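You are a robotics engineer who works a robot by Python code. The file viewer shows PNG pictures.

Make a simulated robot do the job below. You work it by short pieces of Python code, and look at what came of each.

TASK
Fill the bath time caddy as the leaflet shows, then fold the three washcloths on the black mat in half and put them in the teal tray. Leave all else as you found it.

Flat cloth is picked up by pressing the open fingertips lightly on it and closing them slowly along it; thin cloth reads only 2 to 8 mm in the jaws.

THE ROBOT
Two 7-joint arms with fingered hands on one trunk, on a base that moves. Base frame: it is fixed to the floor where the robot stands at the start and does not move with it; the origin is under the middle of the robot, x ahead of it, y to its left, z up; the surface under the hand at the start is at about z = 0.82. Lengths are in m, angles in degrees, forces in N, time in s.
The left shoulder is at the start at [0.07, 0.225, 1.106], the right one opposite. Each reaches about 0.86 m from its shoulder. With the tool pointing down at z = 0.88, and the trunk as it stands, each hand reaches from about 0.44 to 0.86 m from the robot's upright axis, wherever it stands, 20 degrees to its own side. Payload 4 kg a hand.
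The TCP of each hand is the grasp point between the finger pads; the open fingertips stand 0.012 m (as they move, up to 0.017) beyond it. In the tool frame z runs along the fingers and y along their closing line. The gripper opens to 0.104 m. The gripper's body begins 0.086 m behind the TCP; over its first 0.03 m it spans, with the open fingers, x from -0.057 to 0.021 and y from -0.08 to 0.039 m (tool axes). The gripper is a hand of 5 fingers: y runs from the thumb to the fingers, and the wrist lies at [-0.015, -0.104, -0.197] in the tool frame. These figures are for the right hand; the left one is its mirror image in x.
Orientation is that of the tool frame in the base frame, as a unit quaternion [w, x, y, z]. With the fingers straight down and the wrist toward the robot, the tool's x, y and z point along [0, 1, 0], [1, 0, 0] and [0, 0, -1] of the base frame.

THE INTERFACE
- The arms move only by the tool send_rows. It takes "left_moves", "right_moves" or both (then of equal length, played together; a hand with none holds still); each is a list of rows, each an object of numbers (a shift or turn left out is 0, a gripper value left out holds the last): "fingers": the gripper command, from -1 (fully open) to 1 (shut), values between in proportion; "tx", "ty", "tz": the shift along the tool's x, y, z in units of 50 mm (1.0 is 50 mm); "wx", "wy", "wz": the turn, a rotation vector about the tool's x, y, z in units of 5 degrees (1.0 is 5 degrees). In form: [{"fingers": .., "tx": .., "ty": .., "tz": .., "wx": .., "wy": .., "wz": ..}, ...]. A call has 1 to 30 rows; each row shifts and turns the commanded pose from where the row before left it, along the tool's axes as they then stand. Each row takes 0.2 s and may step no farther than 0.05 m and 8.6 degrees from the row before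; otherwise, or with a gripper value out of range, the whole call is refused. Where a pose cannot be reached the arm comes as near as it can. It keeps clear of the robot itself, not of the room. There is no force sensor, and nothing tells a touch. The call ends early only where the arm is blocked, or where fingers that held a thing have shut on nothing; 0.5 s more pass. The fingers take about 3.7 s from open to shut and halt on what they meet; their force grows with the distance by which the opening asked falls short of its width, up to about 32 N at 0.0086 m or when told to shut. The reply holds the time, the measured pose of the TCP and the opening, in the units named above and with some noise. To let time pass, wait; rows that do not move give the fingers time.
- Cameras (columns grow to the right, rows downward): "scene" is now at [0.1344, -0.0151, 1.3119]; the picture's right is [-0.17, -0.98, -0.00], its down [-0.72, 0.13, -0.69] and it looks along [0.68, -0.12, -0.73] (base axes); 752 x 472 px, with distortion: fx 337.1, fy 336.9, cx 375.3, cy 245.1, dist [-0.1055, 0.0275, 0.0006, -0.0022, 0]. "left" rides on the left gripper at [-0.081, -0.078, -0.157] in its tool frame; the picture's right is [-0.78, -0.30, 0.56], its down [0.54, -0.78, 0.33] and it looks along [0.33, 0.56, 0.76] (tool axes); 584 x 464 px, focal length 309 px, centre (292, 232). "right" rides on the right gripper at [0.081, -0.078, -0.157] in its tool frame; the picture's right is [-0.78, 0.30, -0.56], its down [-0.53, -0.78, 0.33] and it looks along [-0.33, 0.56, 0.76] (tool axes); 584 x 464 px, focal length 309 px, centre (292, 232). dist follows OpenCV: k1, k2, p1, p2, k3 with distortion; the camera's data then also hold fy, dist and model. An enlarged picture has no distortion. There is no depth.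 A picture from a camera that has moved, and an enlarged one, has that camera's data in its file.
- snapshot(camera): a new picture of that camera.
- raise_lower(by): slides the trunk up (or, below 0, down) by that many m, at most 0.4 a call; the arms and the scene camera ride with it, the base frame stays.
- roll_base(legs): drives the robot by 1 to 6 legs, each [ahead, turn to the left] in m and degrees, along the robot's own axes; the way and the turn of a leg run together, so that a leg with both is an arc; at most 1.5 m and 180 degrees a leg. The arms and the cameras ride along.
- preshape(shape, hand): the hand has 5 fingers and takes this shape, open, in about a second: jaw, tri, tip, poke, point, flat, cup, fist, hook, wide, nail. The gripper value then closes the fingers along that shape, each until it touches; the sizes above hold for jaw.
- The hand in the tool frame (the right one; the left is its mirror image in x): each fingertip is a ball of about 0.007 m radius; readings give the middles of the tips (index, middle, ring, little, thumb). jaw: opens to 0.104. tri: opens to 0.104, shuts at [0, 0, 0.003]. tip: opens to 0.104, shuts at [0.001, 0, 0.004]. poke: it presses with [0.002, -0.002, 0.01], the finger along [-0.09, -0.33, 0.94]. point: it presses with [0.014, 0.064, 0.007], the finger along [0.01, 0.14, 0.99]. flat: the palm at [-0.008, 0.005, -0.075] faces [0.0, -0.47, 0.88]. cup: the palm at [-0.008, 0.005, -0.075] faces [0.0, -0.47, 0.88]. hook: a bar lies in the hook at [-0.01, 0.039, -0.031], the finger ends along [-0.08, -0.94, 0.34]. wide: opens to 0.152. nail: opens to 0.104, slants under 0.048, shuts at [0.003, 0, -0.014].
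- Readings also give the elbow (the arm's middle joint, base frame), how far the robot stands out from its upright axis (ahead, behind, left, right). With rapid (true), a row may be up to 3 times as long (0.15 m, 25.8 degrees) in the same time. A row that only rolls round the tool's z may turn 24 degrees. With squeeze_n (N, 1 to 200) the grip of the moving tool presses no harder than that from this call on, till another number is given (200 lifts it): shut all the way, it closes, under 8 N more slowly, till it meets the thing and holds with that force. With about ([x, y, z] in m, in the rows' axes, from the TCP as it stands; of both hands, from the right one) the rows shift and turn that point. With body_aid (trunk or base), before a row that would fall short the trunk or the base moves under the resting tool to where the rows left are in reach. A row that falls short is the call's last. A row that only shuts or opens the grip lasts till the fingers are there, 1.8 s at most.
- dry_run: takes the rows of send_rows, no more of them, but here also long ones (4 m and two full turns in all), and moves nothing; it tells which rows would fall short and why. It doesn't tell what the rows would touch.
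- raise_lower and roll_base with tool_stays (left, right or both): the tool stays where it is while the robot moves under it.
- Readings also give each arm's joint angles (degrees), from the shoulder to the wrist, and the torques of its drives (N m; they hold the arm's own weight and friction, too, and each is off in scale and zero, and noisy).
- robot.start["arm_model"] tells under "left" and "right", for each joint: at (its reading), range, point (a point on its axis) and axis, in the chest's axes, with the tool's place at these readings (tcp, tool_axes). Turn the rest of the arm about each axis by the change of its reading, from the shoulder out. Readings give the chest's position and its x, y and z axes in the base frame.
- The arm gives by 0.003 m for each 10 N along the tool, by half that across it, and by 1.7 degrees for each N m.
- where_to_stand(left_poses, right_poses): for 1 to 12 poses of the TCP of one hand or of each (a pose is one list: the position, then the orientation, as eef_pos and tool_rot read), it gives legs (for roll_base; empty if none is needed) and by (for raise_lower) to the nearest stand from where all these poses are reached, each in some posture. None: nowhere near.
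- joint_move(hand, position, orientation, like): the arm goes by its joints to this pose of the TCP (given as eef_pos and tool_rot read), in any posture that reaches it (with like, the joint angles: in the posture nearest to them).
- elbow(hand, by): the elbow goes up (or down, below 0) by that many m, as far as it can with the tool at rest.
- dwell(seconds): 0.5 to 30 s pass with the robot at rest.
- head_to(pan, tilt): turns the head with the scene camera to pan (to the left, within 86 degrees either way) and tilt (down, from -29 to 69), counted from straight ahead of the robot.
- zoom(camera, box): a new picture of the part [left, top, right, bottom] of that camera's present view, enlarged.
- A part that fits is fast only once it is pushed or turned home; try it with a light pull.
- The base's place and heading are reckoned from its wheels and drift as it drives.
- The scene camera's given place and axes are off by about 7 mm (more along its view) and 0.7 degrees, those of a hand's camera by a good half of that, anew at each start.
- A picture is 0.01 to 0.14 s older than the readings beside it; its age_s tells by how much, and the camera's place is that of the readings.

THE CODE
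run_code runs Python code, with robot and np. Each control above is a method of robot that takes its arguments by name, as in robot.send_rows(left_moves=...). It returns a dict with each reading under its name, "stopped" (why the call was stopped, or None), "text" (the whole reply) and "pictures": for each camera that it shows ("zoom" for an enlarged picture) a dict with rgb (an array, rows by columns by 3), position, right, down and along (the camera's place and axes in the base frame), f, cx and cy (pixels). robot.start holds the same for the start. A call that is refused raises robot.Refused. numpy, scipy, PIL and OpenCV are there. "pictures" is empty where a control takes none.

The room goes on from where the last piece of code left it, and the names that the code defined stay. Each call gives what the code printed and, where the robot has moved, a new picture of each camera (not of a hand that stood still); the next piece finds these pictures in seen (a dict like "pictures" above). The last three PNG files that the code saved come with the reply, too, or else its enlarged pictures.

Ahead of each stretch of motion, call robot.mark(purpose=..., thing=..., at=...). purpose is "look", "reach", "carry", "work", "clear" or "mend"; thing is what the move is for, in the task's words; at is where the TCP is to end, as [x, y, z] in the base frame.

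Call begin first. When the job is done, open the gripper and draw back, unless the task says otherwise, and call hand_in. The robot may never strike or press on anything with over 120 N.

Request:
begin()

```text
The code runs in /workdir/runs/start0.
t: 0.0
left_eef_pos: [0.57, -0.0544, 1.175]
left_tool_rot: [0.0, 0.706, 0.708, 0.0]
left_grip_width: 0.1037
left_shape: jaw
left_fingertips: [[-0.0058, 0.0584, 0.0027], [0.0119, 0.0593, 0.0038], [0.0285, 0.0599, -0.0006], [0.043, 0.0569, -0.0187], [-0.0003, -0.0589, 0.0017]]
left_joint angles: [115.9, 4.3, -77.3, 70.8, 75.5, -97.3, 64.4]
left_joint torques: [14.92, 1.82, 5.18, -2.17, -0.72, 0.5, -0.02]
left_elbow: [0.366, 0.23, 1.254]
right_eef_pos: [0.336, -0.4528, 1.084]
right_tool_rot: [0.0, 0.707, 0.707, 0.0]
right_grip_width: 0.1037
right_shape: jaw
right_fingertips: [[0.0056, 0.0589, 0.0039], [-0.0115, 0.0596, 0.0038], [-0.0281, 0.0581, 0.0002], [-0.0433, 0.0569, -0.0189], [0.0001, -0.0589, 0.0018]]
right_joint angles: [-43.6, 75.8, 90.8, 123.2, 93.5, -99.5, 19.3]
right_joint torques: [2.87, 8.25, 4.82, -1.07, -0.18, 0.72, 0.07]
right_elbow: [0.028, -0.55, 1.062]
trunk travel left (down, up): [-0.601, 0.339]
robot x, y, heading: [-0.002, 0.0009, -0.0]
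stands out: [0.65, 0.27, 0.31, 0.61]
chest position: [0.0002, -0.0002, 1.1062]
chest axes: [[1.0, 0.0, -0.0001], [0.0, 1.0, 0.0002], [0.0001, -0.0002, 1.0]]
head pan, tilt: [-10.0, 46.7]
at 0 s; pictures: scene, right, left
```

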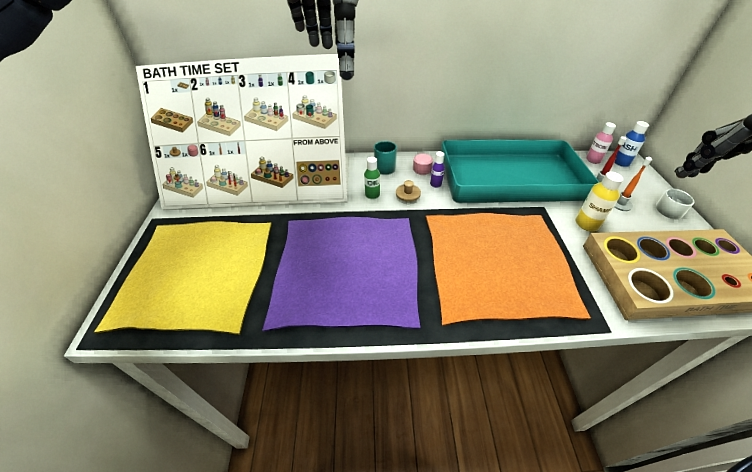

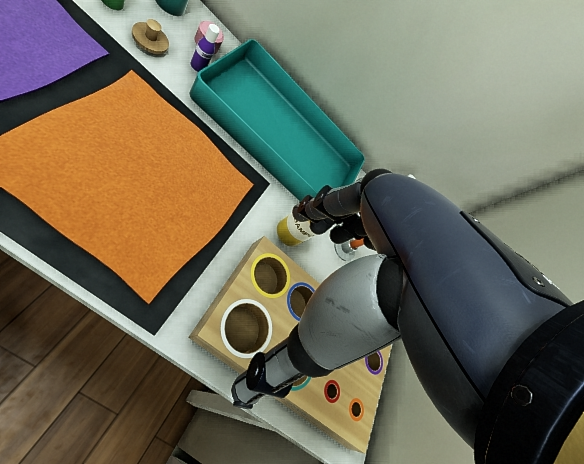

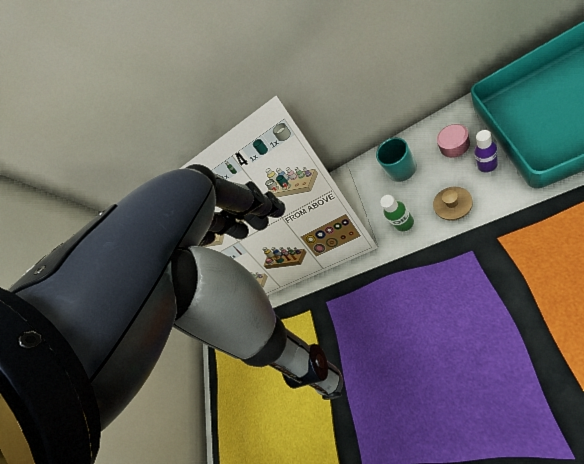

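```python
from PIL import Image
import os
def save(p,name):
    Image.fromarray(p['rgb'] if isinstance(p,dict) else p).save(name)
r=robot.zoom(camera='scene',box=[130,50,360,215]); save(r['pictures']['zoom'],'a.png')
print(r['pictures']['zoom']['rgb'].shape)
r=robot.zoom(camera='scene',box=[140,70,250,145]); save(r['pictures']['zoom'],'b.png')
r=robot.zoom(camera='scene',box=[240,65,350,140]); save(r['pictures']['zoom'],'c.png')
print(robot.start.keys())
print(robot.start['arm_model'])
print(r['text'])
```

```text
(472, 752, 3)
dict_keys(['stopped', 'text', 't', 'left_eef_pos', 'left_tool_rot', 'left_grip_width', 'left_shape', 'left_fingertips', 'left_joint angles', 'left_joint torques', 'left_elbow', 'right_eef_pos', 'right_tool_rot', 'right_grip_width', 'right_shape', 'right_fingertips', 'right_joint angles', 'right_joint torques', 'right_elbow', 'trunk travel left (down, up)', 'robot x, y, heading', 'stands out', 'chest position', 'chest axes', 'head pan, tilt', 'pictures', 'arm_model'])
{'left': {'at': [115.85, 4.27, -77.34, 70.78, 75.52, -97.31, 64.4], 'range': [[-66.0, 170.0], [-23.0, 147.0], [-147.0, 147.0], [2.0, 144.0], [-164.0, 164.0], [-115.0, 115.0], [-172.0, 172.0]], 'point': [[0.0698, 0.1552, 0.0], [0.0698, 0.2252, 0.0], [0.1587, 0.2326, 0.0431], [0.3654, 0.2304, 0.1481], [0.409, 0.1495, 0.1905], [0.4652, -0.039, 0.2663], [0.4983, -0.039, 0.2224]], 'axis': [[0.0, -1.0, 0.0002], [-0.4362, 0.0002, 0.8999], [-0.8974, -0.0745, -0.4349], [0.4402, -0.2188, -0.8708], [-0.2669, 0.8941, -0.3596], [-0.72, -0.433, -0.5424], [-0.6015, -0.0006, 0.7989]], 'slides': [False, False, False, False, False, False, False], 'tcp': [0.5696, -0.0539, 0.069], 'tool_axes': [[-0.0011, 1.0, -0.0001], [1.0, 0.0011, -0.0004], [-0.0004, -0.0001, -1.0]]}, 'right': {'at': [-43.63, 75.85, 90.8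, 123.2, 93.54, -99.55, 19.34], 'range': [[-66.0, 170.0], [-23.0, 147.0], [-147.0, 147.0], [2.0, 144.0], [-164.0, 164.0], [-115.0, 115.0], [-172.0, 172.0]], 'point': [[0.0698, -0.1548, 0.0001], [0.0698, -0.2248, 0.0001], [0.0531, -0.3208, -0.0174], [0.0274, -0.5497, -0.044], [0.0956, -0.5362, 0.0295], [0.2313, -0.4673, 0.1754], [0.2644, -0.4673, 0.1315]], 'axis': [[0.0, -1.0, 0.0002], [-0.7239, 0.0001, 0.6899], [-0.1687, -0.9697, -0.1768], [-0.7331, 0.0035, 0.6801], [0.6437, 0.3266, 0.6921], [0.2645, -0.9436, 0.1992], [0.6014, -0.0001, -0.7989]], 'slides': [False, False, False, False, False, False, False], 'tcp': [0.3356, -0.4523, -0.0219], 'tool_axes': [[0.0001, 1.0, 0.0], [1.0, -0.0001, -0.0005], [-0.0005, 0.0, -1.0]]}}
5.74 times; it has an f, cx and cy of its own
at 0 s; pictures: a.png, b.png, c.png
```

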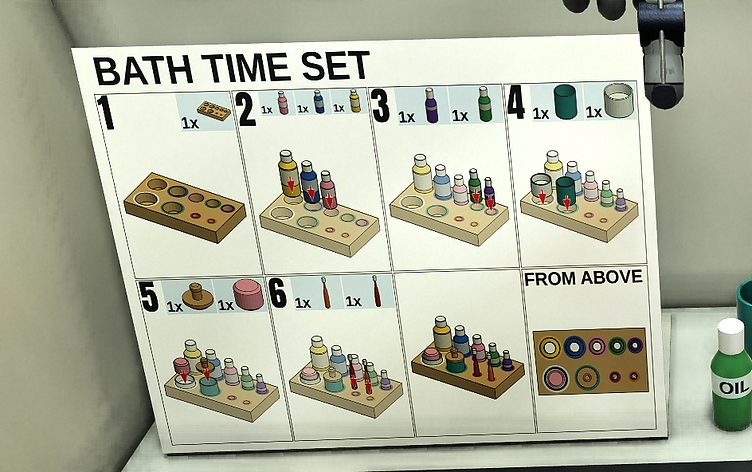

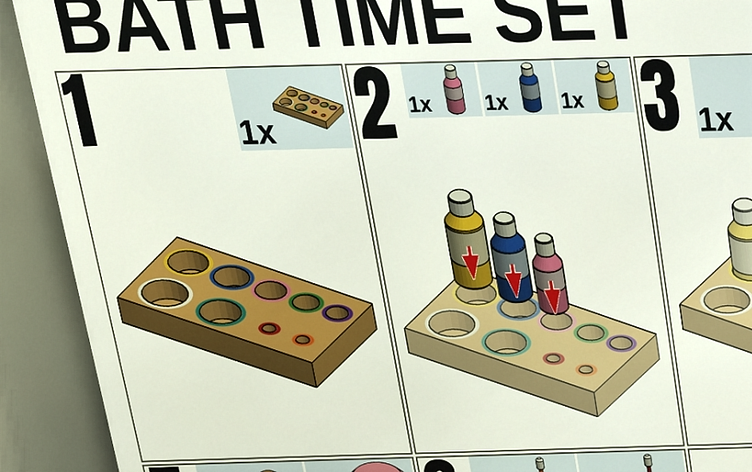

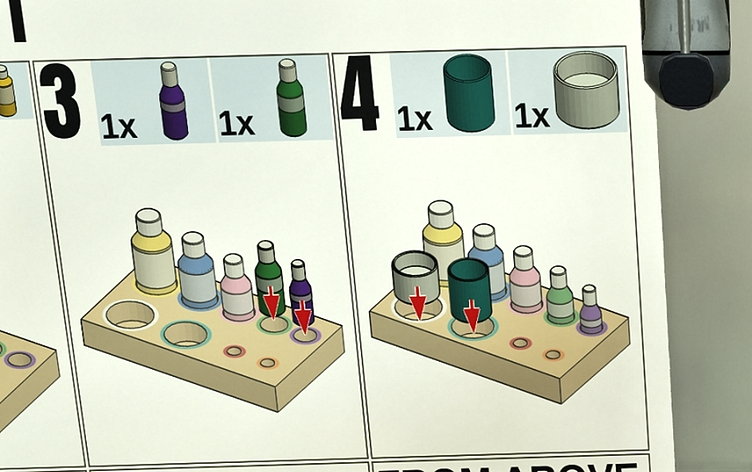

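```python
r=robot.zoom(camera='scene',box=[150,140,255,210]); save(r['pictures']['zoom'],'a.png')
r=robot.zoom(camera='scene',box=[245,135,350,205]); save(r['pictures']['zoom'],'b.png')
r=robot.zoom(camera='scene',box=[350,130,460,210]); save(r['pictures']['zoom'],'c.png')
```

```text
at 0 s; pictures: a.png, b.png, c.png
```

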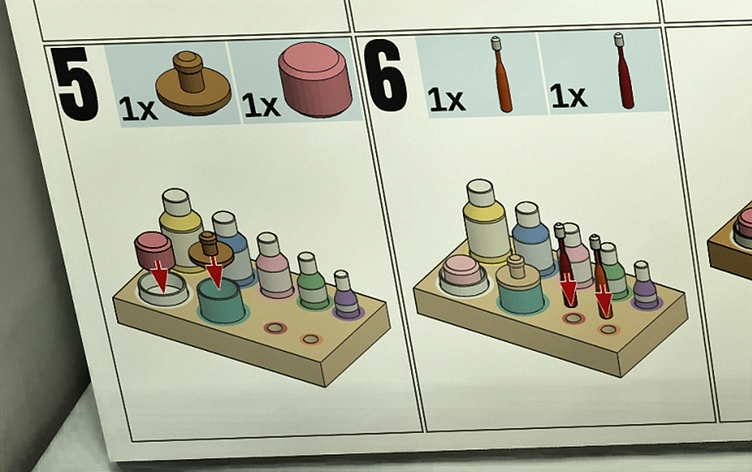

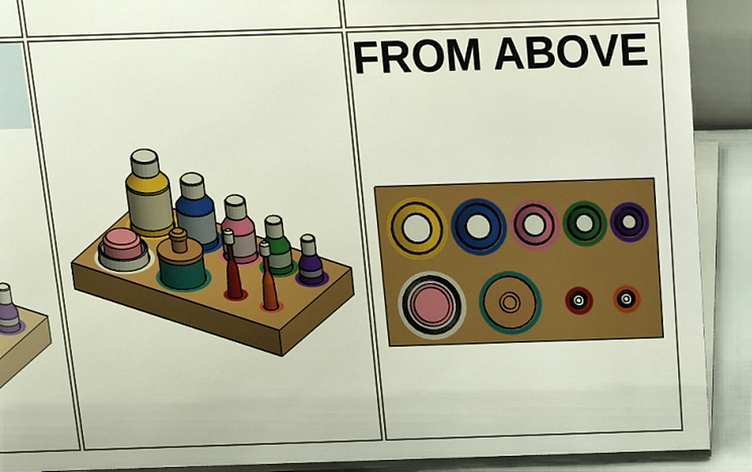

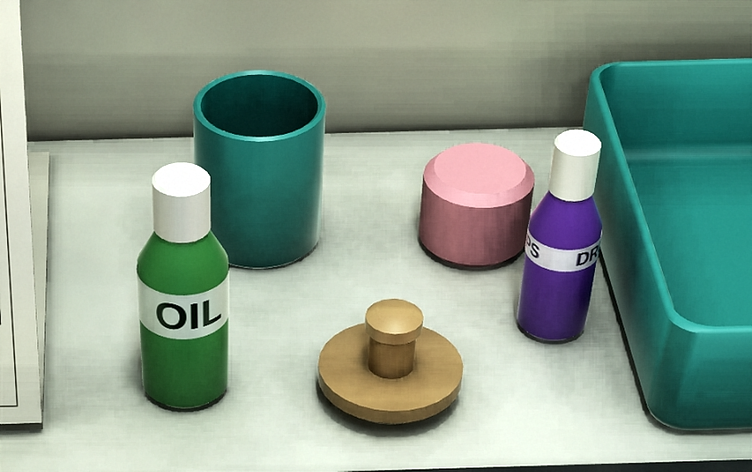

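```python
r=robot.zoom(camera='scene',box=[560,110,720,240]); save(r['pictures']['zoom'],'a.png')
r=robot.zoom(camera='scene',box=[570,210,752,330]); save(r['pictures']['zoom'],'b.png')
r=robot.zoom(camera='left',box=[360,110,520,240]); save(r['pictures']['zoom'],'c.png')
```

```text
at 0 s; pictures: a.png, b.png, c.png
```

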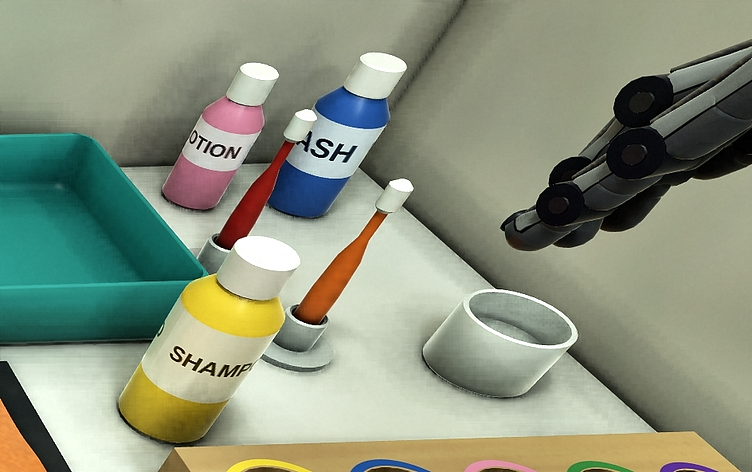

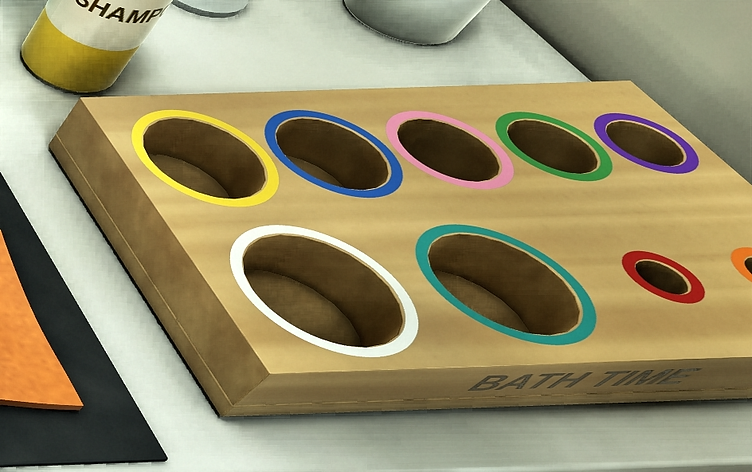

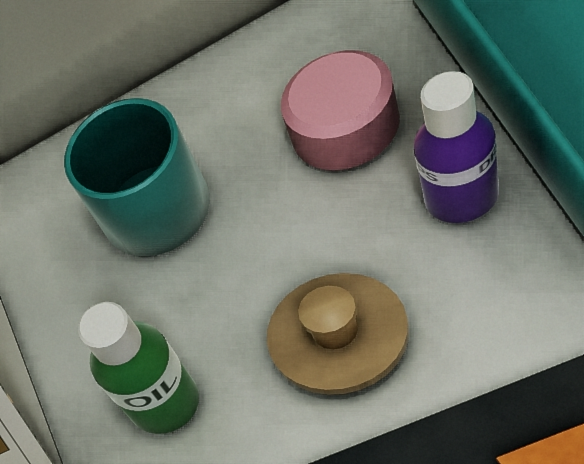

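```python
import cv2
for k,p in robot.start['pictures'].items():
    print(k,{a:(b if a!='rgb' else b.shape) for a,b in p.items()})
p=r['pictures']['zoom']; print({a:(b if a!='rgb' else b.shape) for a,b in p.items()})
import inspect
print([m for m in dir(robot) if not m.startswith('_')])
for m in ['send_rows','dry_run','joint_move','where_to_stand','roll_base','mark','head_to','preshape','raise_lower']:
    try: print(m, inspect.signature(getattr(robot,m)), getattr(robot,m).__doc__)
    except Exception as e: print(m,e)
print(os.listdir('.'))
```

```text
scene {'position': array([ 0.1344, -0.0151,  1.3119]), 'right': array([-1.731e-01, -9.849e-01, -2.000e-04]), 'down': array([-0.7167,  0.1261, -0.6859]), 'along': array([ 0.6756, -0.1186, -0.7277]), 'f': 337.1, 'cx': 375.3, 'cy': 245.1, 'fy': 336.9, 'dist': array([-0.1055,  0.0275,  0.0006, -0.0022,  0.    ]), 'model': 'radial', 'age_s': 0.094, 'rgb': (472, 752, 3)}
right {'position': array([ 0.258 , -0.3708,  1.2416]), 'right': array([ 0.2969, -0.7766,  0.5556]), 'down': array([-0.7779, -0.5341, -0.331 ]), 'along': array([ 0.5538, -0.3338, -0.7628]), 'f': 309.3, 'cx': 292.0, 'cy': 232.0, 'age_s': 0.079, 'rgb': (464, 584, 3)}
left {'position': array([ 0.4921, -0.1366,  1.3323]), 'right': array([-0.2969, -0.776 , -0.5566]), 'down': array([-0.7779,  0.5345, -0.3304]), 'along': array([ 0.5539,  0.3349, -0.7623]), 'f': 309.3, 'cx': 292.0, 'cy': 232.0, 'age_s': 0.096, 'rgb': (464, 584, 3)}
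{'position': array([ 0.4921, -0.1366,  1.3323]), 'right': array([-0.2969, -0.776 , -0.5566]), 'down': array([-0.7779,  0.5345, -0.3304]), 'along': array([ 0.5539,  0.3349, -0.7623]), 'f': 1104.0, 'cx': -236.2, 'cy': 435.4, 'age_s': 0.096, 'rgb': (464, 584, 3)}
['Refused', 'start']
send_rows (**given) None
dry_run (**given) None
joint_move (**given) None
where_to_stand (**given) None
roll_base (**given) None
mark (**given) None
head_to (**given) None
preshape (**given) None
raise_lower (**given) None
['now.json', '.link', '.new', 'a.png', '.mark', 'c.png', '.shown', 'printed.txt', 'pics', 'b.png']
at 0 s; pictures: none, as the robot has not moved
```

```python
from scipy.spatial.transform import Rotation as Rot
from scipy.optimize import least_squares
np.set_printoptions(precision=4,suppress=True,linewidth=150)
def ray(p,u,v):
    fy=p.get('fy',p['f'])
    if 'dist' in p and p['dist'] is not None and np.any(p['dist']):
        K=np.array([[p['f'],0,p['cx']],[0,fy,p['cy']],[0,0,1.]])
        x,y=cv2.undistortPointsIter(np.array([[[u,v]]],float),K,np.array(p['dist'],float),None,None,(3,100,1e-10))[0,0]
    else:
        x,y=(u-p['cx'])/p['f'],(v-p['cy'])/fy
    d=x*p['right']+y*p['down']+p['along']
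    return np.array(p['position']),d/np.linalg.norm(d)
def onz(p,u,v,z):
    o,d=ray(p,u,v); return o+d*(z-o[2])/d[2]
def proj(p,X):
    X=np.atleast_2d(X)-p['position']
    x=X@p['right']; y=X@p['down']; z=X@p['along']
    x=x/z;y=y/z
    if 'dist' in p and p['dist'] is not None:
        k1,k2,p1,p2,k3=p['dist']; r2=x*x+y*y; s=1+k1*r2+k2*r2**2+k3*r2**3
        x,y=x*s+2*p1*x*y+p2*(r2+2*x*x), y*s+p1*(r2+2*y*y)+2*p2*x*y
    return np.stack([p['f']*x+p['cx'],p.get('fy',p['f'])*y+p['cy']],-1)
def tri(*rays):
    A=np.zeros((3,3));b=np.zeros(3)
    for o,d in rays:
        M=np.eye(3)-np.outer(d,d);A+=M;b+=M@o
    X=np.linalg.solve(A,b)
    return X,[float(np.linalg.norm((np.eye(3)-np.outer(d,d))@(X-o))) for o,d in rays]
S0=robot.start['pictures']['scene'];R0=robot.start['pictures']['right'];L0=robot.start['pictures']['left']
for n,uv in dict(tableFL=(66,355),tableF=(400,352),tableFR=(745,333),tableBR=(640,149),tableB=(400,151),matFL=(77,349),matFR=(611,332),matBR=(544,207),matBL=(152,217)).items():
    print(n,onz(S0,*uv,0.82))
print(tri(ray(S0,611,332),ray(R0,155,334)))
print(tri(ray(S0,544,207),ray(R0,270,183)))
print(tri(ray(S0,426,215),ray(R0,133,70),ray(L0,497,239)))
print(tri(ray(S0,409,218),ray(R0,108,54),ray(L0,472,251)))
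print(tri(ray(S0,289,220),ray(L0,326,302)))
print(tri(ray(S0,591,318),ray(R0,149,303)))
print(tri(ray(S0,420,327),ray(L0,574,459)))
```

```text
tableFL [0.4358 0.4434 0.82  ]
tableF [ 0.359  -0.0937  0.82  ]
tableFR [ 0.27 -0.7   0.82]
tableBR [ 0.8478 -0.9598  0.82  ]
tableB [ 0.9307 -0.2243  0.82  ]
matFL [0.4445 0.4289 0.82  ]
matFR [ 0.3229 -0.454   0.82  ]
matBR [ 0.6431 -0.5026  0.82  ]
matBL [0.7663 0.3902 0.82  ]
(array([ 0.3147, -0.43  ,  0.8464]), [0.0019701537633512946, 0.0019701537633513666])
(array([ 0.6076, -0.4725,  0.8485]), [0.004340274150726907, 0.004340274150726779])
(array([ 0.6379, -0.2106,  0.8374]), [0.003830398833197524, 0.004723269939148367, 0.0021523016311051735])
(array([ 0.639 , -0.1742,  0.8336]), [0.00374888656202524, 0.006427051161771387, 0.003189250418412764])
(array([0.6865, 0.0731, 0.8284]), [0.0017130365122045327, 0.001713036512204517])
(array([ 0.341 , -0.4056,  0.8539]), [0.0012650534809942804, 0.001265053480994283])
(array([ 0.3946, -0.1323,  0.8243]), [0.002431198409256981, 0.002431198409256977])
at 0 s; pictures: none, as the robot has not moved
```

```python
LOG=[]  # (camera, picture, readings)
def keep(r,tag=''):
    for k,p in r['pictures'].items():
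        if k!='zoom': LOG.append(dict(cam=k,p=p,r={a:b for a,b in r.items() if a not in('pictures','arm_model')},tag=tag))
keep(robot.start,'start')
robot.mark(purpose='look',thing='bath time caddy and its items',at=[0.336,-0.453,1.084])
r=robot.head_to(pan=-48,tilt=42); keep(r,'head1')
print(r['text'])
print(r['pictures'].keys())
```

```text
t: 1.4
left_eef_pos: [0.57, -0.0544, 1.175]
left_tool_rot: [0.0, 0.706, 0.708, 0.0]
left_grip_width: 0.1037
left_shape: jaw
left_fingertips: [[-0.0058, 0.0584, 0.0027], [0.0119, 0.0593, 0.0038], [0.0285, 0.0599, -0.0006], [0.043, 0.0569, -0.0187], [-0.0003, -0.0589, 0.0017]]
left_joint angles: [115.9, 4.3, -77.3, 70.8, 75.5, -97.3, 64.4]
left_joint torques: [14.94, 1.83, 5.46, -2.07, -0.76, 0.52, 0.0]
left_elbow: [0.366, 0.23, 1.254]
right_eef_pos: [0.336, -0.4528, 1.0839]
right_tool_rot: [0.0, 0.707, 0.707, 0.0]
right_grip_width: 0.1037
right_shape: jaw
right_fingertips: [[0.0056, 0.0589, 0.0039], [-0.0115, 0.0596, 0.0038], [-0.0281, 0.0581, 0.0002], [-0.0433, 0.0569, -0.0189], [0.0001, -0.0589, 0.0018]]
right_joint angles: [-43.6, 75.8, 90.8, 123.2, 93.5, -99.5, 19.3]
right_joint torques: [2.73, 8.09, 4.82, -1.09, -0.18, 0.72, 0.06]
right_elbow: [0.028, -0.55, 1.062]
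trunk travel left (down, up): [-0.601, 0.339]
robot x, y, heading: [-0.002, 0.0009, -0.0]
stands out: [0.65, 0.27, 0.31, 0.61]
chest position: [0.0002, -0.0003, 1.1062]
chest axes: [[1.0, 0.0, -0.0001], [0.0, 1.0, 0.0002], [0.0001, -0.0002, 1.0]]
head pan, tilt: [-48.0, 42.1]
dict_keys([])
at 1 s; pictures: scene
```

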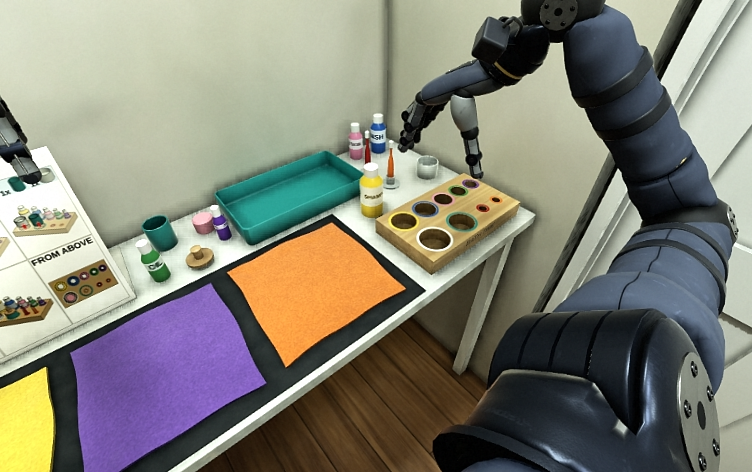

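```python
LAST=r
def Z(cam,box,name=None):
    q=robot.zoom(camera=cam,box=[float(b) for b in box]); p=q['pictures']['zoom']
    if name: save(p,name)
    return p
S1=robot.snapshot(camera='scene')['pictures']['scene']
print({a:(b if a!='rgb' else b.shape) for a,b in S1.items()})
zs1a=Z('scene',[330,105,460,225],'a.png')
zs1b=Z('scene',[365,165,540,285],'b.png')
zs1c=Z('scene',[125,195,250,290],'c.png')
for p in (zs1a,zs1b,zs1c): print({a:(b if a!='rgb' else b.shape) for a,b in p.items()})
```

```text
{'position': array([ 0.1102, -0.0669,  1.319 ]), 'right': array([-0.7428, -0.6695, -0.0001]), 'down': array([-0.4485,  0.4977, -0.7424]), 'along': array([ 0.4971, -0.5514, -0.67  ]), 'f': 337.1, 'cx': 375.3, 'cy': 245.1, 'fy': 336.9, 'dist': array([-0.1055,  0.0275,  0.0006, -0.0022,  0.    ]), 'model': 'radial', 'age_s': 0.073, 'rgb': (472, 752, 3)}
{'position': array([ 0.1102, -0.0669,  1.319 ]), 'right': array([-0.7428, -0.6695, -0.0001]), 'down': array([-0.4485,  0.4977, -0.7424]), 'along': array([ 0.4971, -0.5514, -0.67  ]), 'f': 1283.2, 'cx': 297.5, 'cy': 548.0, 'age_s': 0.073, 'rgb': (472, 752, 3)}
{'position': array([ 0.1102, -0.0669,  1.319 ]), 'right': array([-0.7428, -0.6695, -0.0001]), 'down': array([-0.4485,  0.4977, -0.7424]), 'along': array([ 0.4971, -0.5514, -0.67  ]), 'f': 1281.3, 'cx': 71.3, 'cy': 315.4, 'age_s': 0.073, 'rgb': (472, 752, 3)}
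{'position': array([ 0.1102, -0.0669,  1.319 ]), 'right': array([-0.7428, -0.6695, -0.0001]), 'down': array([-0.4485,  0.4977, -0.7424]), 'along': array([ 0.4971, -0.5514, -0.67  ]), 'f': 1584.8, 'cx': 1294.0, 'cy': 249.3, 'age_s': 0.073, 'rgb': (472, 752, 3)}
at 1 s; pictures: a.png, b.png, c.png
```

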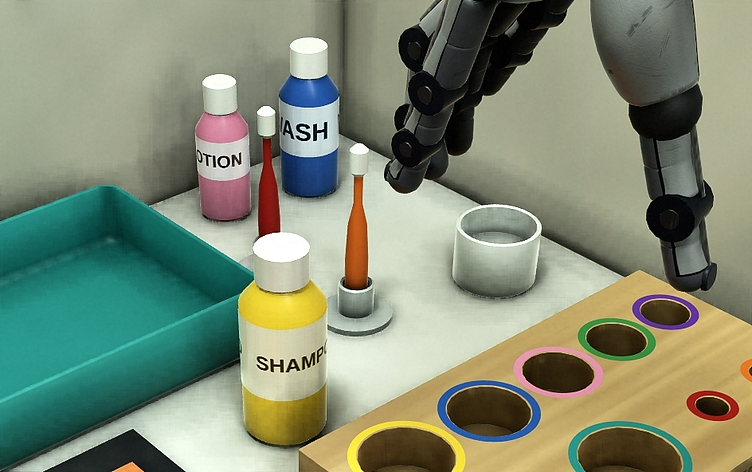

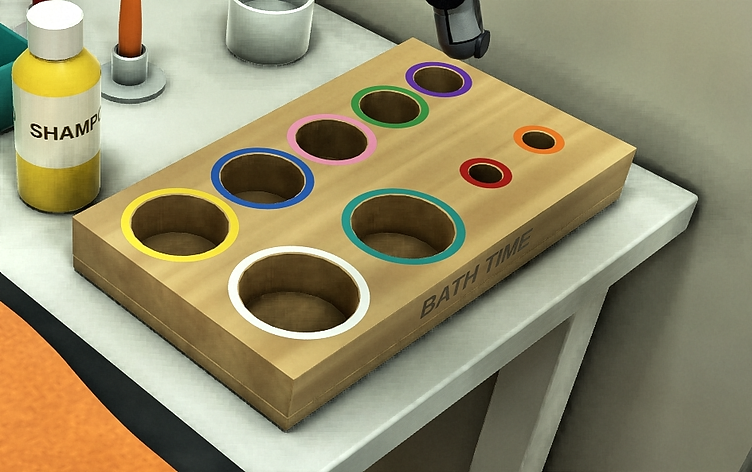

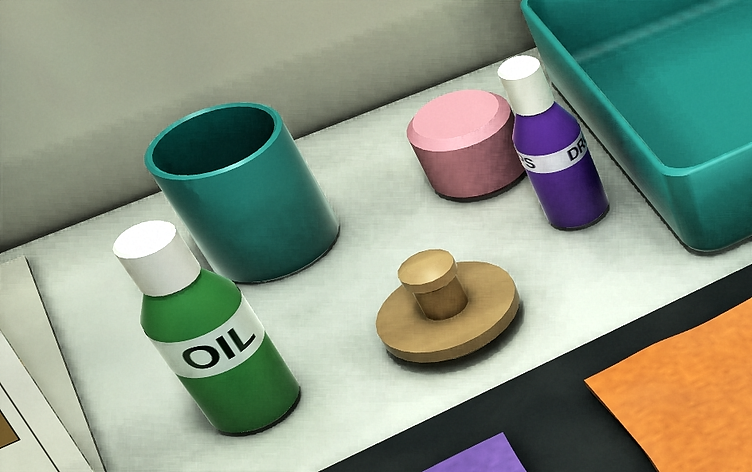

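```python
zr1a=Z('right',[170,200,410,460],'a.png')
zr1b=Z('right',[60,0,290,150],'b.png')
zl1a=Z('left',[350,100,584,290],'c.png')
for p in (zr1a,zr1b,zl1a): print({a:(b if a!='rgb' else b.shape) for a,b in p.items()})
```

```text
{'position': array([ 0.258 , -0.3709,  1.2416]), 'right': array([ 0.297 , -0.7766,  0.5556]), 'down': array([-0.7779, -0.5342, -0.3309]), 'along': array([ 0.5538, -0.3339, -0.7628]), 'f': 552.0, 'cx': 295.6, 'cy': 57.1, 'age_s': 0.091, 'rgb': (464, 584, 3)}
{'position': array([ 0.258 , -0.3709,  1.2416]), 'right': array([ 0.297 , -0.7766,  0.5556]), 'down': array([-0.7779, -0.5342, -0.3309]), 'along': array([ 0.5538, -0.3339, -0.7628]), 'f': 785.4, 'cx': 589.1, 'cy': 589.1, 'age_s': 0.091, 'rgb': (464, 584, 3)}
{'position': array([ 0.4921, -0.1366,  1.3323]), 'right': array([-0.2969, -0.776 , -0.5566]), 'down': array([-0.7779,  0.5346, -0.3303]), 'along': array([ 0.5539,  0.3349, -0.7623]), 'f': 755.4, 'cx': -129.1, 'cy': 322.4, 'age_s': 0.108, 'rgb': (464, 584, 3)}
at 1 s; pictures: a.png, b.png, c.png
```

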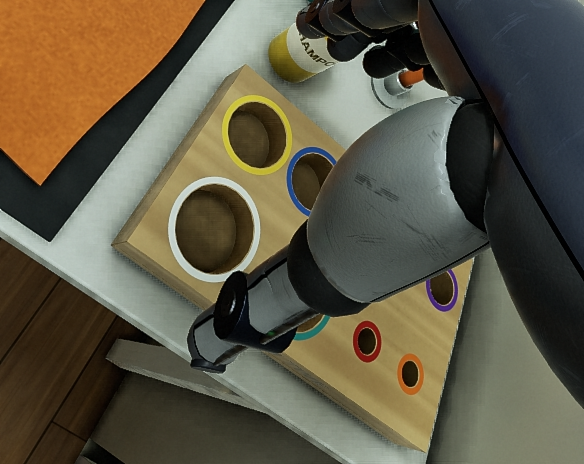

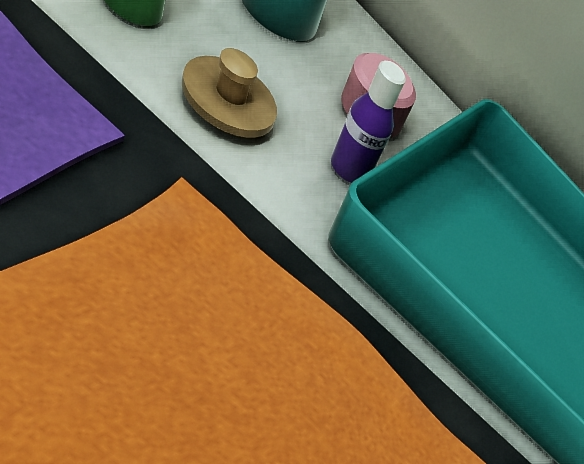

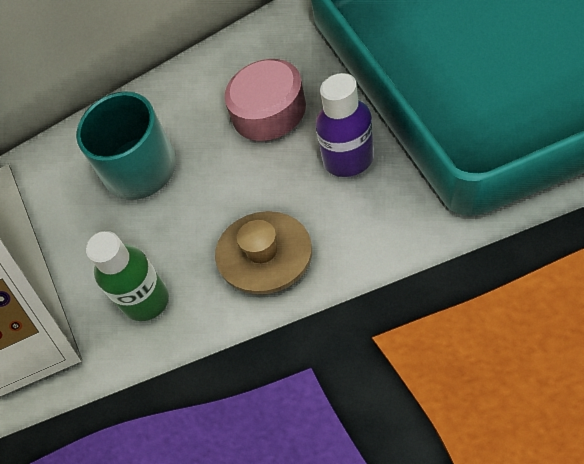

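```python
zr1c=Z('right',[180,225,330,375],'a.png')
zr1d=Z('right',[290,335,410,455],'b.png')
zr1e=Z('right',[120,160,300,345],'c.png')
```

```text
at 1 s; pictures: a.png, b.png, c.png
```

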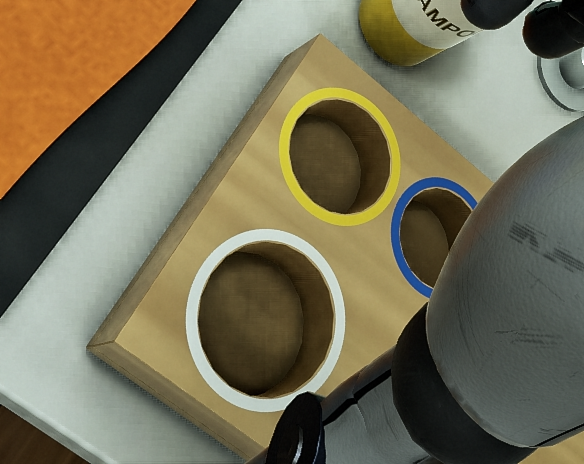

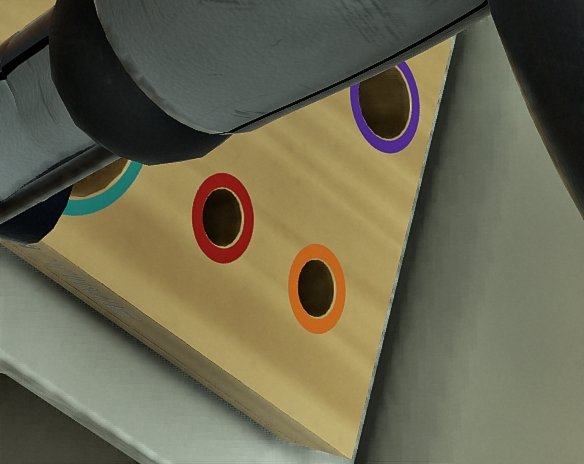

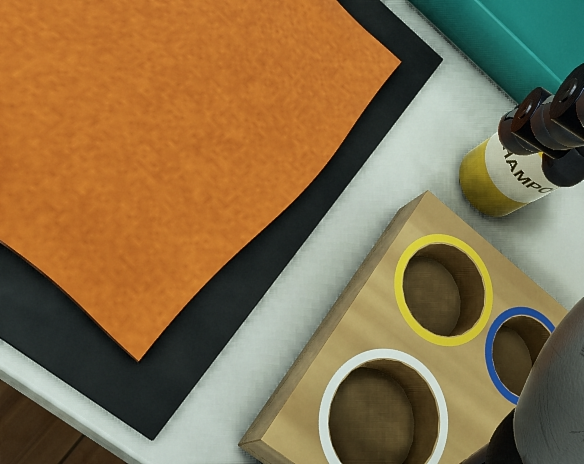

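```python
zs1d=Z('scene',[270,205,440,375],'a.png')
zs1e=Z('scene',[0,110,110,200],'b.png')
zs1f=Z('scene',[385,105,505,190],'c.png')
def toolR(q): return Rot.from_quat([q[1],q[2],q[3],q[0]]).as_matrix()
def tipsW(r,h): return np.array(r[h+'_eef_pos'])+np.array(r[h+'_fingertips'])@toolR(r[h+'_tool_rot']).T
print(proj(zs1e,tipsW(LAST,'left')));print(proj(zs1f,tipsW(LAST,'right')))
print(proj(zr1a,tipsW(LAST,'right')))
```

```text
[[ 256.9763  161.4448]
 [ 156.8872  190.1643]
 [  37.3558  194.5535]
 [-136.1041  135.173 ]
 [ 339.2242  341.0367]]
[[146.7037 279.5128]
 [180.9303 258.3538]
 [219.7759 229.7219]
 [259.303  152.9561]
 [519.3642 407.6371]]
[[320.4983  26.9593]
 [352.2701  48.2318]
 [386.0822  69.2983]
 [444.9712  76.6395]
 [228.4164 339.4643]]
at 1 s; pictures: a.png, b.png, c.png
```

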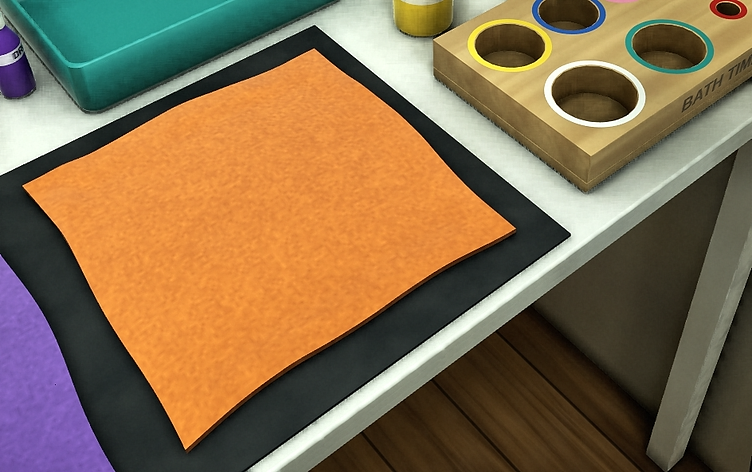

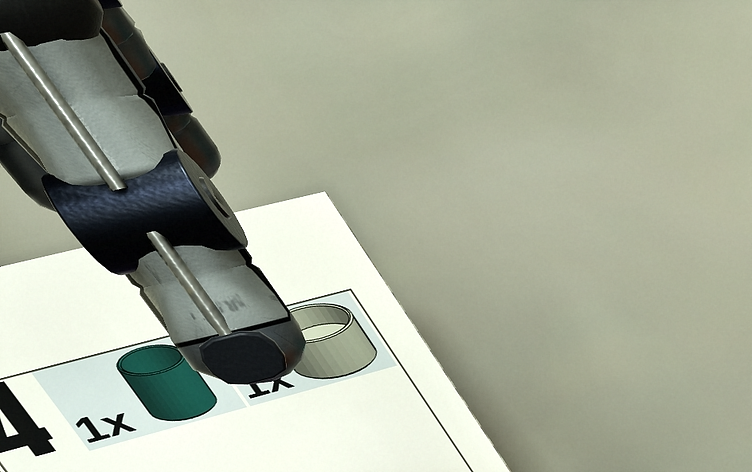

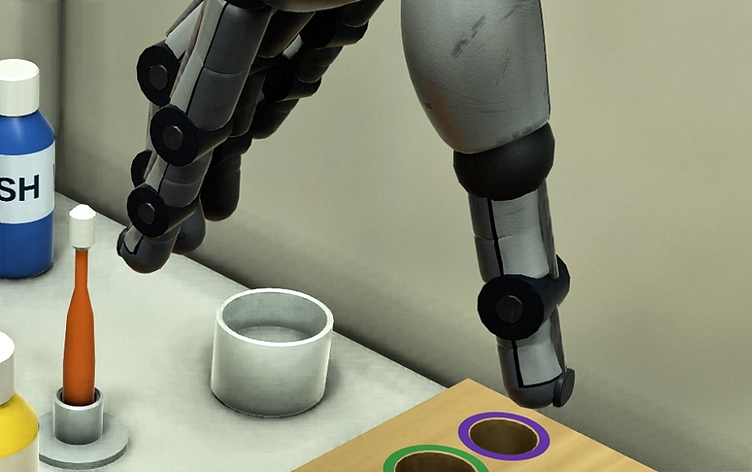

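```python
CAL={c:np.zeros(6) for c in('scene','left','right')}
def cal(p,c,x=None):
    x=CAL[c] if x is None else x
    Rm=np.stack([p['right'],p['down'],p['along']],1)
    U,_,Vt=np.linalg.svd(Rm);Rm=U@Vt
    R2=Rm@Rot.from_rotvec(x[3:]).as_matrix()
    q=dict(p);q['position']=np.array(p['position'])+Rm@x[:3];q['right'],q['down'],q['along']=R2.T
    return q
def ringpts(p,uv,ab,n=90,thr=None):
    """outer edge points of a coloured ring; uv centre, ab rough outer half-axes (px)"""
    from scipy.ndimage import map_coordinates,gaussian_filter
    im=cv2.cvtColor(p['rgb'],cv2.COLOR_RGB2LAB).astype(float)
    return im
PTS={
 'oBL':[(zs1c,'scene',584,380),(zr1b,'right',182,177),(zl1a,'left',372,337),(zs1d,'scene',22,186),(S0,'scene',426,215)],
 'pBR':[(zs1c,'scene',503,433),(zr1b,'right',125,137),(zl1a,'left',312,368),(S0,'scene',409.5,218)],
 'oBR':[(zs1d,'scene',314,48),(zr1e,'right',401,62),(S0,'scene',541,214)],
 'oFR':[(zs1d,'scene',516,231),(zr1e,'right',138,361),(S0,'scene',591,317.5)],
 'mBR':[(zs1d,'scene',316,25),(zr1e,'right',442,60),(S0,'scene',544,207)],
 'mFR':[(zs1d,'scene',571,235),(zr1e,'right',152,440),(S0,'scene',611,332)],
 'capP':[(zs1c,'scene',519,68),(zr1b,'right',391,73),(zl1a,'left',338,88)],
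 'knob':[(zs1c,'scene',426,266),(zr1b,'right',239,62),(zl1a,'left',256,235)],
 'capG':[(zs1c,'scene',145,238),(zl1a,'left',104,246)],
 'cup':[(zs1c,'scene',213,139),(zl1a,'left',116,125)],
 'soap':[(zs1c,'scene',459,116),(zl1a,'left',264,87)],
 'cFL':[(zs1b,'scene',293,378),(zr1c,'right',115,341)],
 'cBL':[(zs1b,'scene',73,216),(zr1c,'right',320,34)],
 'cFR':[(zs1b,'scene',636,148),(zr1d,'right',353,459)],
 'hY':[(zs1b,'scene',180,224),(zr1c,'right',340,156)],
 'hW':[(zs1b,'scene',299,291),(zr1c,'right',266,320)],
 'hR':[(zs1b,'scene',486,173),(zr1d,'right',223,218)],
 'hO':[(zs1b,'scene',539,139.5),(zr1d,'right',317,288.5)],
 'leafTR':[(zs1e,'scene',325,192),(L0,'left',276,96),(S0,'scene',341,52)][:2],
}
FIX=[(zs1f,'scene',145,251,tipsW(LAST,'right')[0]),(zs1f,'scene',528,381,tipsW(LAST,'right')[4]),(zs1e,'scene',250,345,tipsW(LAST,'left')[4]),(zs1e,'scene',192,150,tipsW(LAST,'left')[0])]
GROUPS=[(['oBL','pBR','oBR','oFR'],0.002),(['mBR','mFR'],0.0003),(['cFL','cBL','cFR','hY','hW','hR','hO'],0.0003)]
def BA(PTS,FIX,GROUPS,verbose=True):
    names=list(PTS);cams=['scene','left','right']
    X0=np.array([tri(*[ray(cal(p,c),u,v) for p,c,u,v in PTS[n]])[0] for n in names])
    def res(x):
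        C={c:x[6*i:6*i+6] for i,c in enumerate(cams)};X=x[18:].reshape(-1,3);out=[]
        for c in cams:
            s=(0.005,0.009) if c=='scene' else (0.0028,0.005)
            out+=list(C[c][:3]/s[0])+list(C[c][3:]/s[1])
        for n,Xi in zip(names,X):
            for p,c,u,v in PTS[n]:
                out+=list((proj(cal(p,c,C[c]),Xi)[0]-(u,v))/1.0)
        for p,c,u,v,Xi in FIX:
            d=np.linalg.norm(Xi-p['position'])
            out+=list((proj(cal(p,c,C[c]),Xi)[0]-(u,v))/(p['f']*0.003/d))
        for g,s in GROUPS:
            z=np.array([X[names.index(n),2] for n in g]);out+=list((z-z.mean())/s)
        return np.array(out)
    sol=least_squares(res,np.r_[np.concatenate([CAL[c] for c in cams]),X0.ravel()],loss='soft_l1',x_scale=0.01)
    x=sol.x;cov=np.linalg.inv(sol.jac.T@sol.jac);sd=np.sqrt(np.diag(cov))
    for i,c in enumerate(cams):
        CAL[c]=x[6*i:6*i+6];print(c,CAL[c][:3]*1000,np.degrees(CAL[c][3:]),'sd',sd[6*i:6*i+3]*1000,np.degrees(sd[6*i+3:6*i+6]))
    X=dict(zip(names,x[18:].reshape(-1,3)))
    for i,n in enumerate(names):
        if verbose: print(n,X[n],sd[18+3*i:21+3*i]*1000,[np.round(proj(cal(p,c),X[n])[0]-(u,v),1).tolist() for p,c,u,v in PTS[n]])
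    for p,c,u,v,Xi in FIX: print(proj(cal(p,c),Xi)[0]-(u,v))
    return X
X=BA(PTS,FIX,GROUPS)
```

```text
scene [-1.6674 -1.1008 13.5006] [-0.4888 -0.0063  0.7919] sd [2.1575 2.0125 1.2517] [0.2108 0.1906 0.1169]
left [-0.4338  1.8516 -2.4035] [-0.107  -0.0005  0.1192] sd [1.9756 2.8709 2.569 ] [0.2573 0.2274 0.222 ]
right [1.8195 0.3072 0.927 ] [ 0.0141  0.2374 -0.0403] sd [2.5184 1.7555 2.0725] [0.1823 0.2839 0.1448]
oBL [ 0.6398 -0.2104  0.8291] [4.1179 1.938  3.5911] [[-0.3, 0.1], [-0.0, 0.6], [0.1, -0.1], [-0.1, -0.4], [-0.0, 0.4]]
pBR [ 0.6413 -0.1746  0.8261] [4.1463 1.8062 3.6519] [[0.6, -0.2], [-0.3, -0.3], [-0.3, -0.2], [-0.4, 0.2]]
oBR [ 0.5975 -0.4571  0.8279] [4.1759 3.4758 3.7493] [[0.1, 0.2], [0.2, -0.3], [-0.1, 0.7]]
oFR [ 0.3483 -0.4115  0.8271] [2.2672 2.9277 3.7923] [[-0.7, -1.1], [-0.1, 0.6], [-0.9, 0.5]]
mBR [ 0.626  -0.4843  0.8218] [4.5057 3.7689 3.6949] [[-0.7, 0.7], [0.4, 0.3], [0.3, -0.2]]
mFR [ 0.32   -0.4368  0.8217] [2.1179 3.0976 3.6878] [[-0.7, -0.5], [-0.2, 0.5], [0.2, -0.5]]
capP [ 0.7502 -0.2689  0.9032] [4.8701 2.2888 3.1225] [[-0.3, 0.8], [0.4, -0.4], [0.7, -0.3]]
knob [ 0.721  -0.1934  0.8565] [4.7267 1.9656 3.4731] [[-0.7, -0.3], [0.1, 0.6], [0.3, 0.4]]
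capG [ 0.7406 -0.1159  0.9138] [4.9425 1.699  3.224 ] [[0.2, -0.1], [-0.5, 0.2]]
cup [ 0.8365 -0.1646  0.8822] [6.1983 2.1026 3.8342] [[0.5, -0.2], [-1.0, 0.3]]
soap [ 0.8118 -0.2542  0.8546] [5.8409 2.4834 3.9146] [[-0.1, 0.1], [0.2, -0.1]]
cFL [ 0.3341 -0.4748  0.8612] [2.1496 3.3235 3.3975] [[0.3, -0.3], [-0.2, -0.2]]
cBL [ 0.501  -0.5005  0.8612] [3.332  3.6403 3.3992] [[0.3, -0.1], [-0.1, -0.2]]
cFR [ 0.2889 -0.7713  0.8612] [2.3361 6.0972 3.4099] [[0.3, -0.8], [-0.3, -0.1]]
hY [ 0.4504 -0.534   0.8613] [2.9965 3.8853 3.4024] [[0.2, 0.3], [0.1, -0.2]]
hW [ 0.3675 -0.5298  0.8613] [2.4248 3.7981 3.4065] [[0.5, 1.1], [0.4, -0.5]]
hR [ 0.3443 -0.6891  0.8613] [2.4919 5.2599 3.4096] [[-0.0, 0.1], [0.0, 0.0]]
hO [ 0.3365 -0.7405  0.8613] [2.5313 5.7905 3.4109] [[-0.1, 0.2], [0.1, 0.0]]
leafTR [ 0.8722 -0.0776  1.0852] [8.2794 1.8156 2.9164] [[-0.1, 0.0], [0.5, -0.1]]
[5.3379 0.9112]
[10.094  -3.0329]
[10.2937 -5.211 ]
[-8.7755  5.1951]
at 1 s; pictures: none, as the robot has not moved
```

```python
def C(p,c='scene'): return cal(p,c)
ZT=0.82
def rad(p,X,halfw): 
    d=(X-p['position'])@p['along']; 
    # horizontal half-width in px -> radius (approx, off-axis corrected)
    return halfw*d/p['f']
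def fitcirc(p,uvs,z):
    P=np.array([onz(p,u,v,z)[:2] for u,v in uvs])
    A=np.c_[2*P,np.ones(len(P))];s=np.linalg.lstsq(A,(P**2).sum(1),rcond=None)[0]
    return s[:2],np.sqrt(s[2]+s[0]**2+s[1]**2)
p=C(zs1a)
base={'yellow':[(243,418),(255,439),(283,447),(312,440),(327,418)],'blue':[(282,185),(290,194),(309,198),(328,194),(337,184)],'pink':[(201,209),(208,218),(226,222),(244,217),(251,207)],'dish':[(453,273),(465,291),(493,298),(522,292),(536,275)],'standO':[(326,322),(340,333),(360,336),(385,328),(394,315)]}
tops={'yellow':(281,247),'blue':(309,44),'pink':(219,80),'dish':(498,224),'standO':(359,149)}
def height(p,uv,xy):
    o,d=ray(p,*uv);t=((xy-o[:2])@d[:2])/(d[:2]@d[:2]);X=o+t*d;return X
for n in base:
    c,rr=fitcirc(p,base[n],ZT);print(n,c,rr,height(p,tops[n],c))
p=C(zs1b)
for n,uv in dict(Y=(180,224),B=(262,178),P=(332,139),G=(390,106),V=(438,79),W=(299,291),T=(403,225),R=(486,173),O=(539,139.5),cBR=(413,37)).items(): print(n,onz(p,*uv,0.861))
print('tableFR',onz(p,698,196,.82), onz(p,330,440,.82))
p=C(S0)
for n,uv in dict(tableFL=(66,355),tableF=(400,350),tableFR=(745,331),tableBR=(640,149),tableB=(400,151),matFL=(77,349),matBL=(152,217)).items():
    print(n,onz(p,*uv,0.82))
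p=C(S1)
for n,uv in dict(wallcorner=(388,140),floor1=(465,378),floor2=(490,388),floor3=(420,335)).items():
    print(n,onz(p,*uv,0.82 if n=='wallcorner' else 0))
```

```text
yellow [ 0.5619 -0.5551] 0.02676886967459114 [ 0.562  -0.555   0.9429]
blue [ 0.7602 -0.806 ] 0.022425319168464148 [ 0.7601 -0.8061  0.9348]
pink [ 0.7832 -0.7316] 0.019878118589586505 [ 0.7834 -0.7314  0.9246]
dish [ 0.5634 -0.7859] 0.030312475093554076 [ 0.5641 -0.7855  0.8618]
standO [ 0.6037 -0.6792] 0.024422471802418137 [ 0.6056 -0.6777  0.9443]
Y [ 0.4509 -0.5344  0.861 ]
B [ 0.4411 -0.5999  0.861 ]
P [ 0.4319 -0.6602  0.861 ]
G [ 0.4242 -0.7144  0.861 ]
V [ 0.4172 -0.7617  0.861 ]
W [ 0.3684 -0.5306  0.861 ]
T [ 0.3559 -0.6151  0.861 ]
R [ 0.3445 -0.6895  0.861 ]
O [ 0.3367 -0.7412  0.861 ]
cBR [ 0.4564 -0.7973  0.861 ]
tableFR [ 0.2534 -0.8097  0.82  ] [ 0.3144 -0.4867  0.82  ]
tableFL [0.4435 0.4399 0.82  ]
tableF [ 0.3632 -0.0896  0.82  ]
tableFR [ 0.2687 -0.6759  0.82  ]
tableBR [ 0.8118 -0.9165  0.82  ]
tableB [ 0.909  -0.2198  0.82  ]
matFL [0.4518 0.4253 0.82  ]
matBL [0.7657 0.3818 0.82  ]
wallcorner [ 0.7861 -0.8843  0.82  ]
floor1 [ 0.2662 -0.7733  0.    ]
floor2 [ 0.1657 -0.8012  0.    ]
floor3 [ 0.5283 -0.8189  0.    ]
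at 1 s; pictures: none, as the robot has not moved
```

```python
zw=Z('scene',[400,230,620,420],'a.png')
zw2=Z('scene',[520,0,752,330],'b.png')
q=robot.dry_run(right_moves=[dict(ty=2.0,tz=1.0),dict(ty=3.0,tx=-2)])
print(q['text']);print(q.keys())
TH=np.radians(-8.65)
def uv(P): return np.array([P[0]*np.cos(TH)+P[1]*np.sin(TH),-P[0]*np.sin(TH)+P[1]*np.cos(TH)])
def Rdown(yaw,tilt=0):
    R0_=np.array([[0,1,0],[1,0,0],[0,0,-1.]]).T
    return Rot.from_euler('z',yaw,degrees=True).as_matrix()@Rot.from_euler('y',-tilt,degrees=True).as_matrix()@R0_
def quat(Rm):
    x,y,z,w=Rot.from_matrix(Rm).as_quat();return [float(w),float(x),float(y),float(z)]
poses=[[0.760,-0.806,0.925]+quat(Rdown(-30)),[0.783,-0.732,0.915]+quat(Rdown(-30)),[0.8365,-0.1646,0.87]+quat(Rdown(10)),[0.368,-0.53,0.87]+quat(Rdown(-9)),[0.417,-0.76,0.90]+quat(Rdown(-20)),[0.337,-0.741,0.92]+quat(Rdown(-20))]
print(robot.where_to_stand(right_poses=poses)['text'])
```

```text
every row is in reach
right fingertips at the last pose, as now bent (base frame): [[0.644, -0.547, 1.031], [0.645, -0.564, 1.03], [0.645, -0.581, 1.034], [0.643, -0.596, 1.053], [0.527, -0.553, 1.032]]
dict_keys(['stopped', 'text', 'every row is in reach', 'right fingertips at the last pose, as now bent (base frame)', 'pictures'])
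legs: [[0.0, -11.3], [0.3824, 0.0], [0.0, 11.3]]
by: 0.0
at 1 s; pictures: scene, a.png, b.png
```

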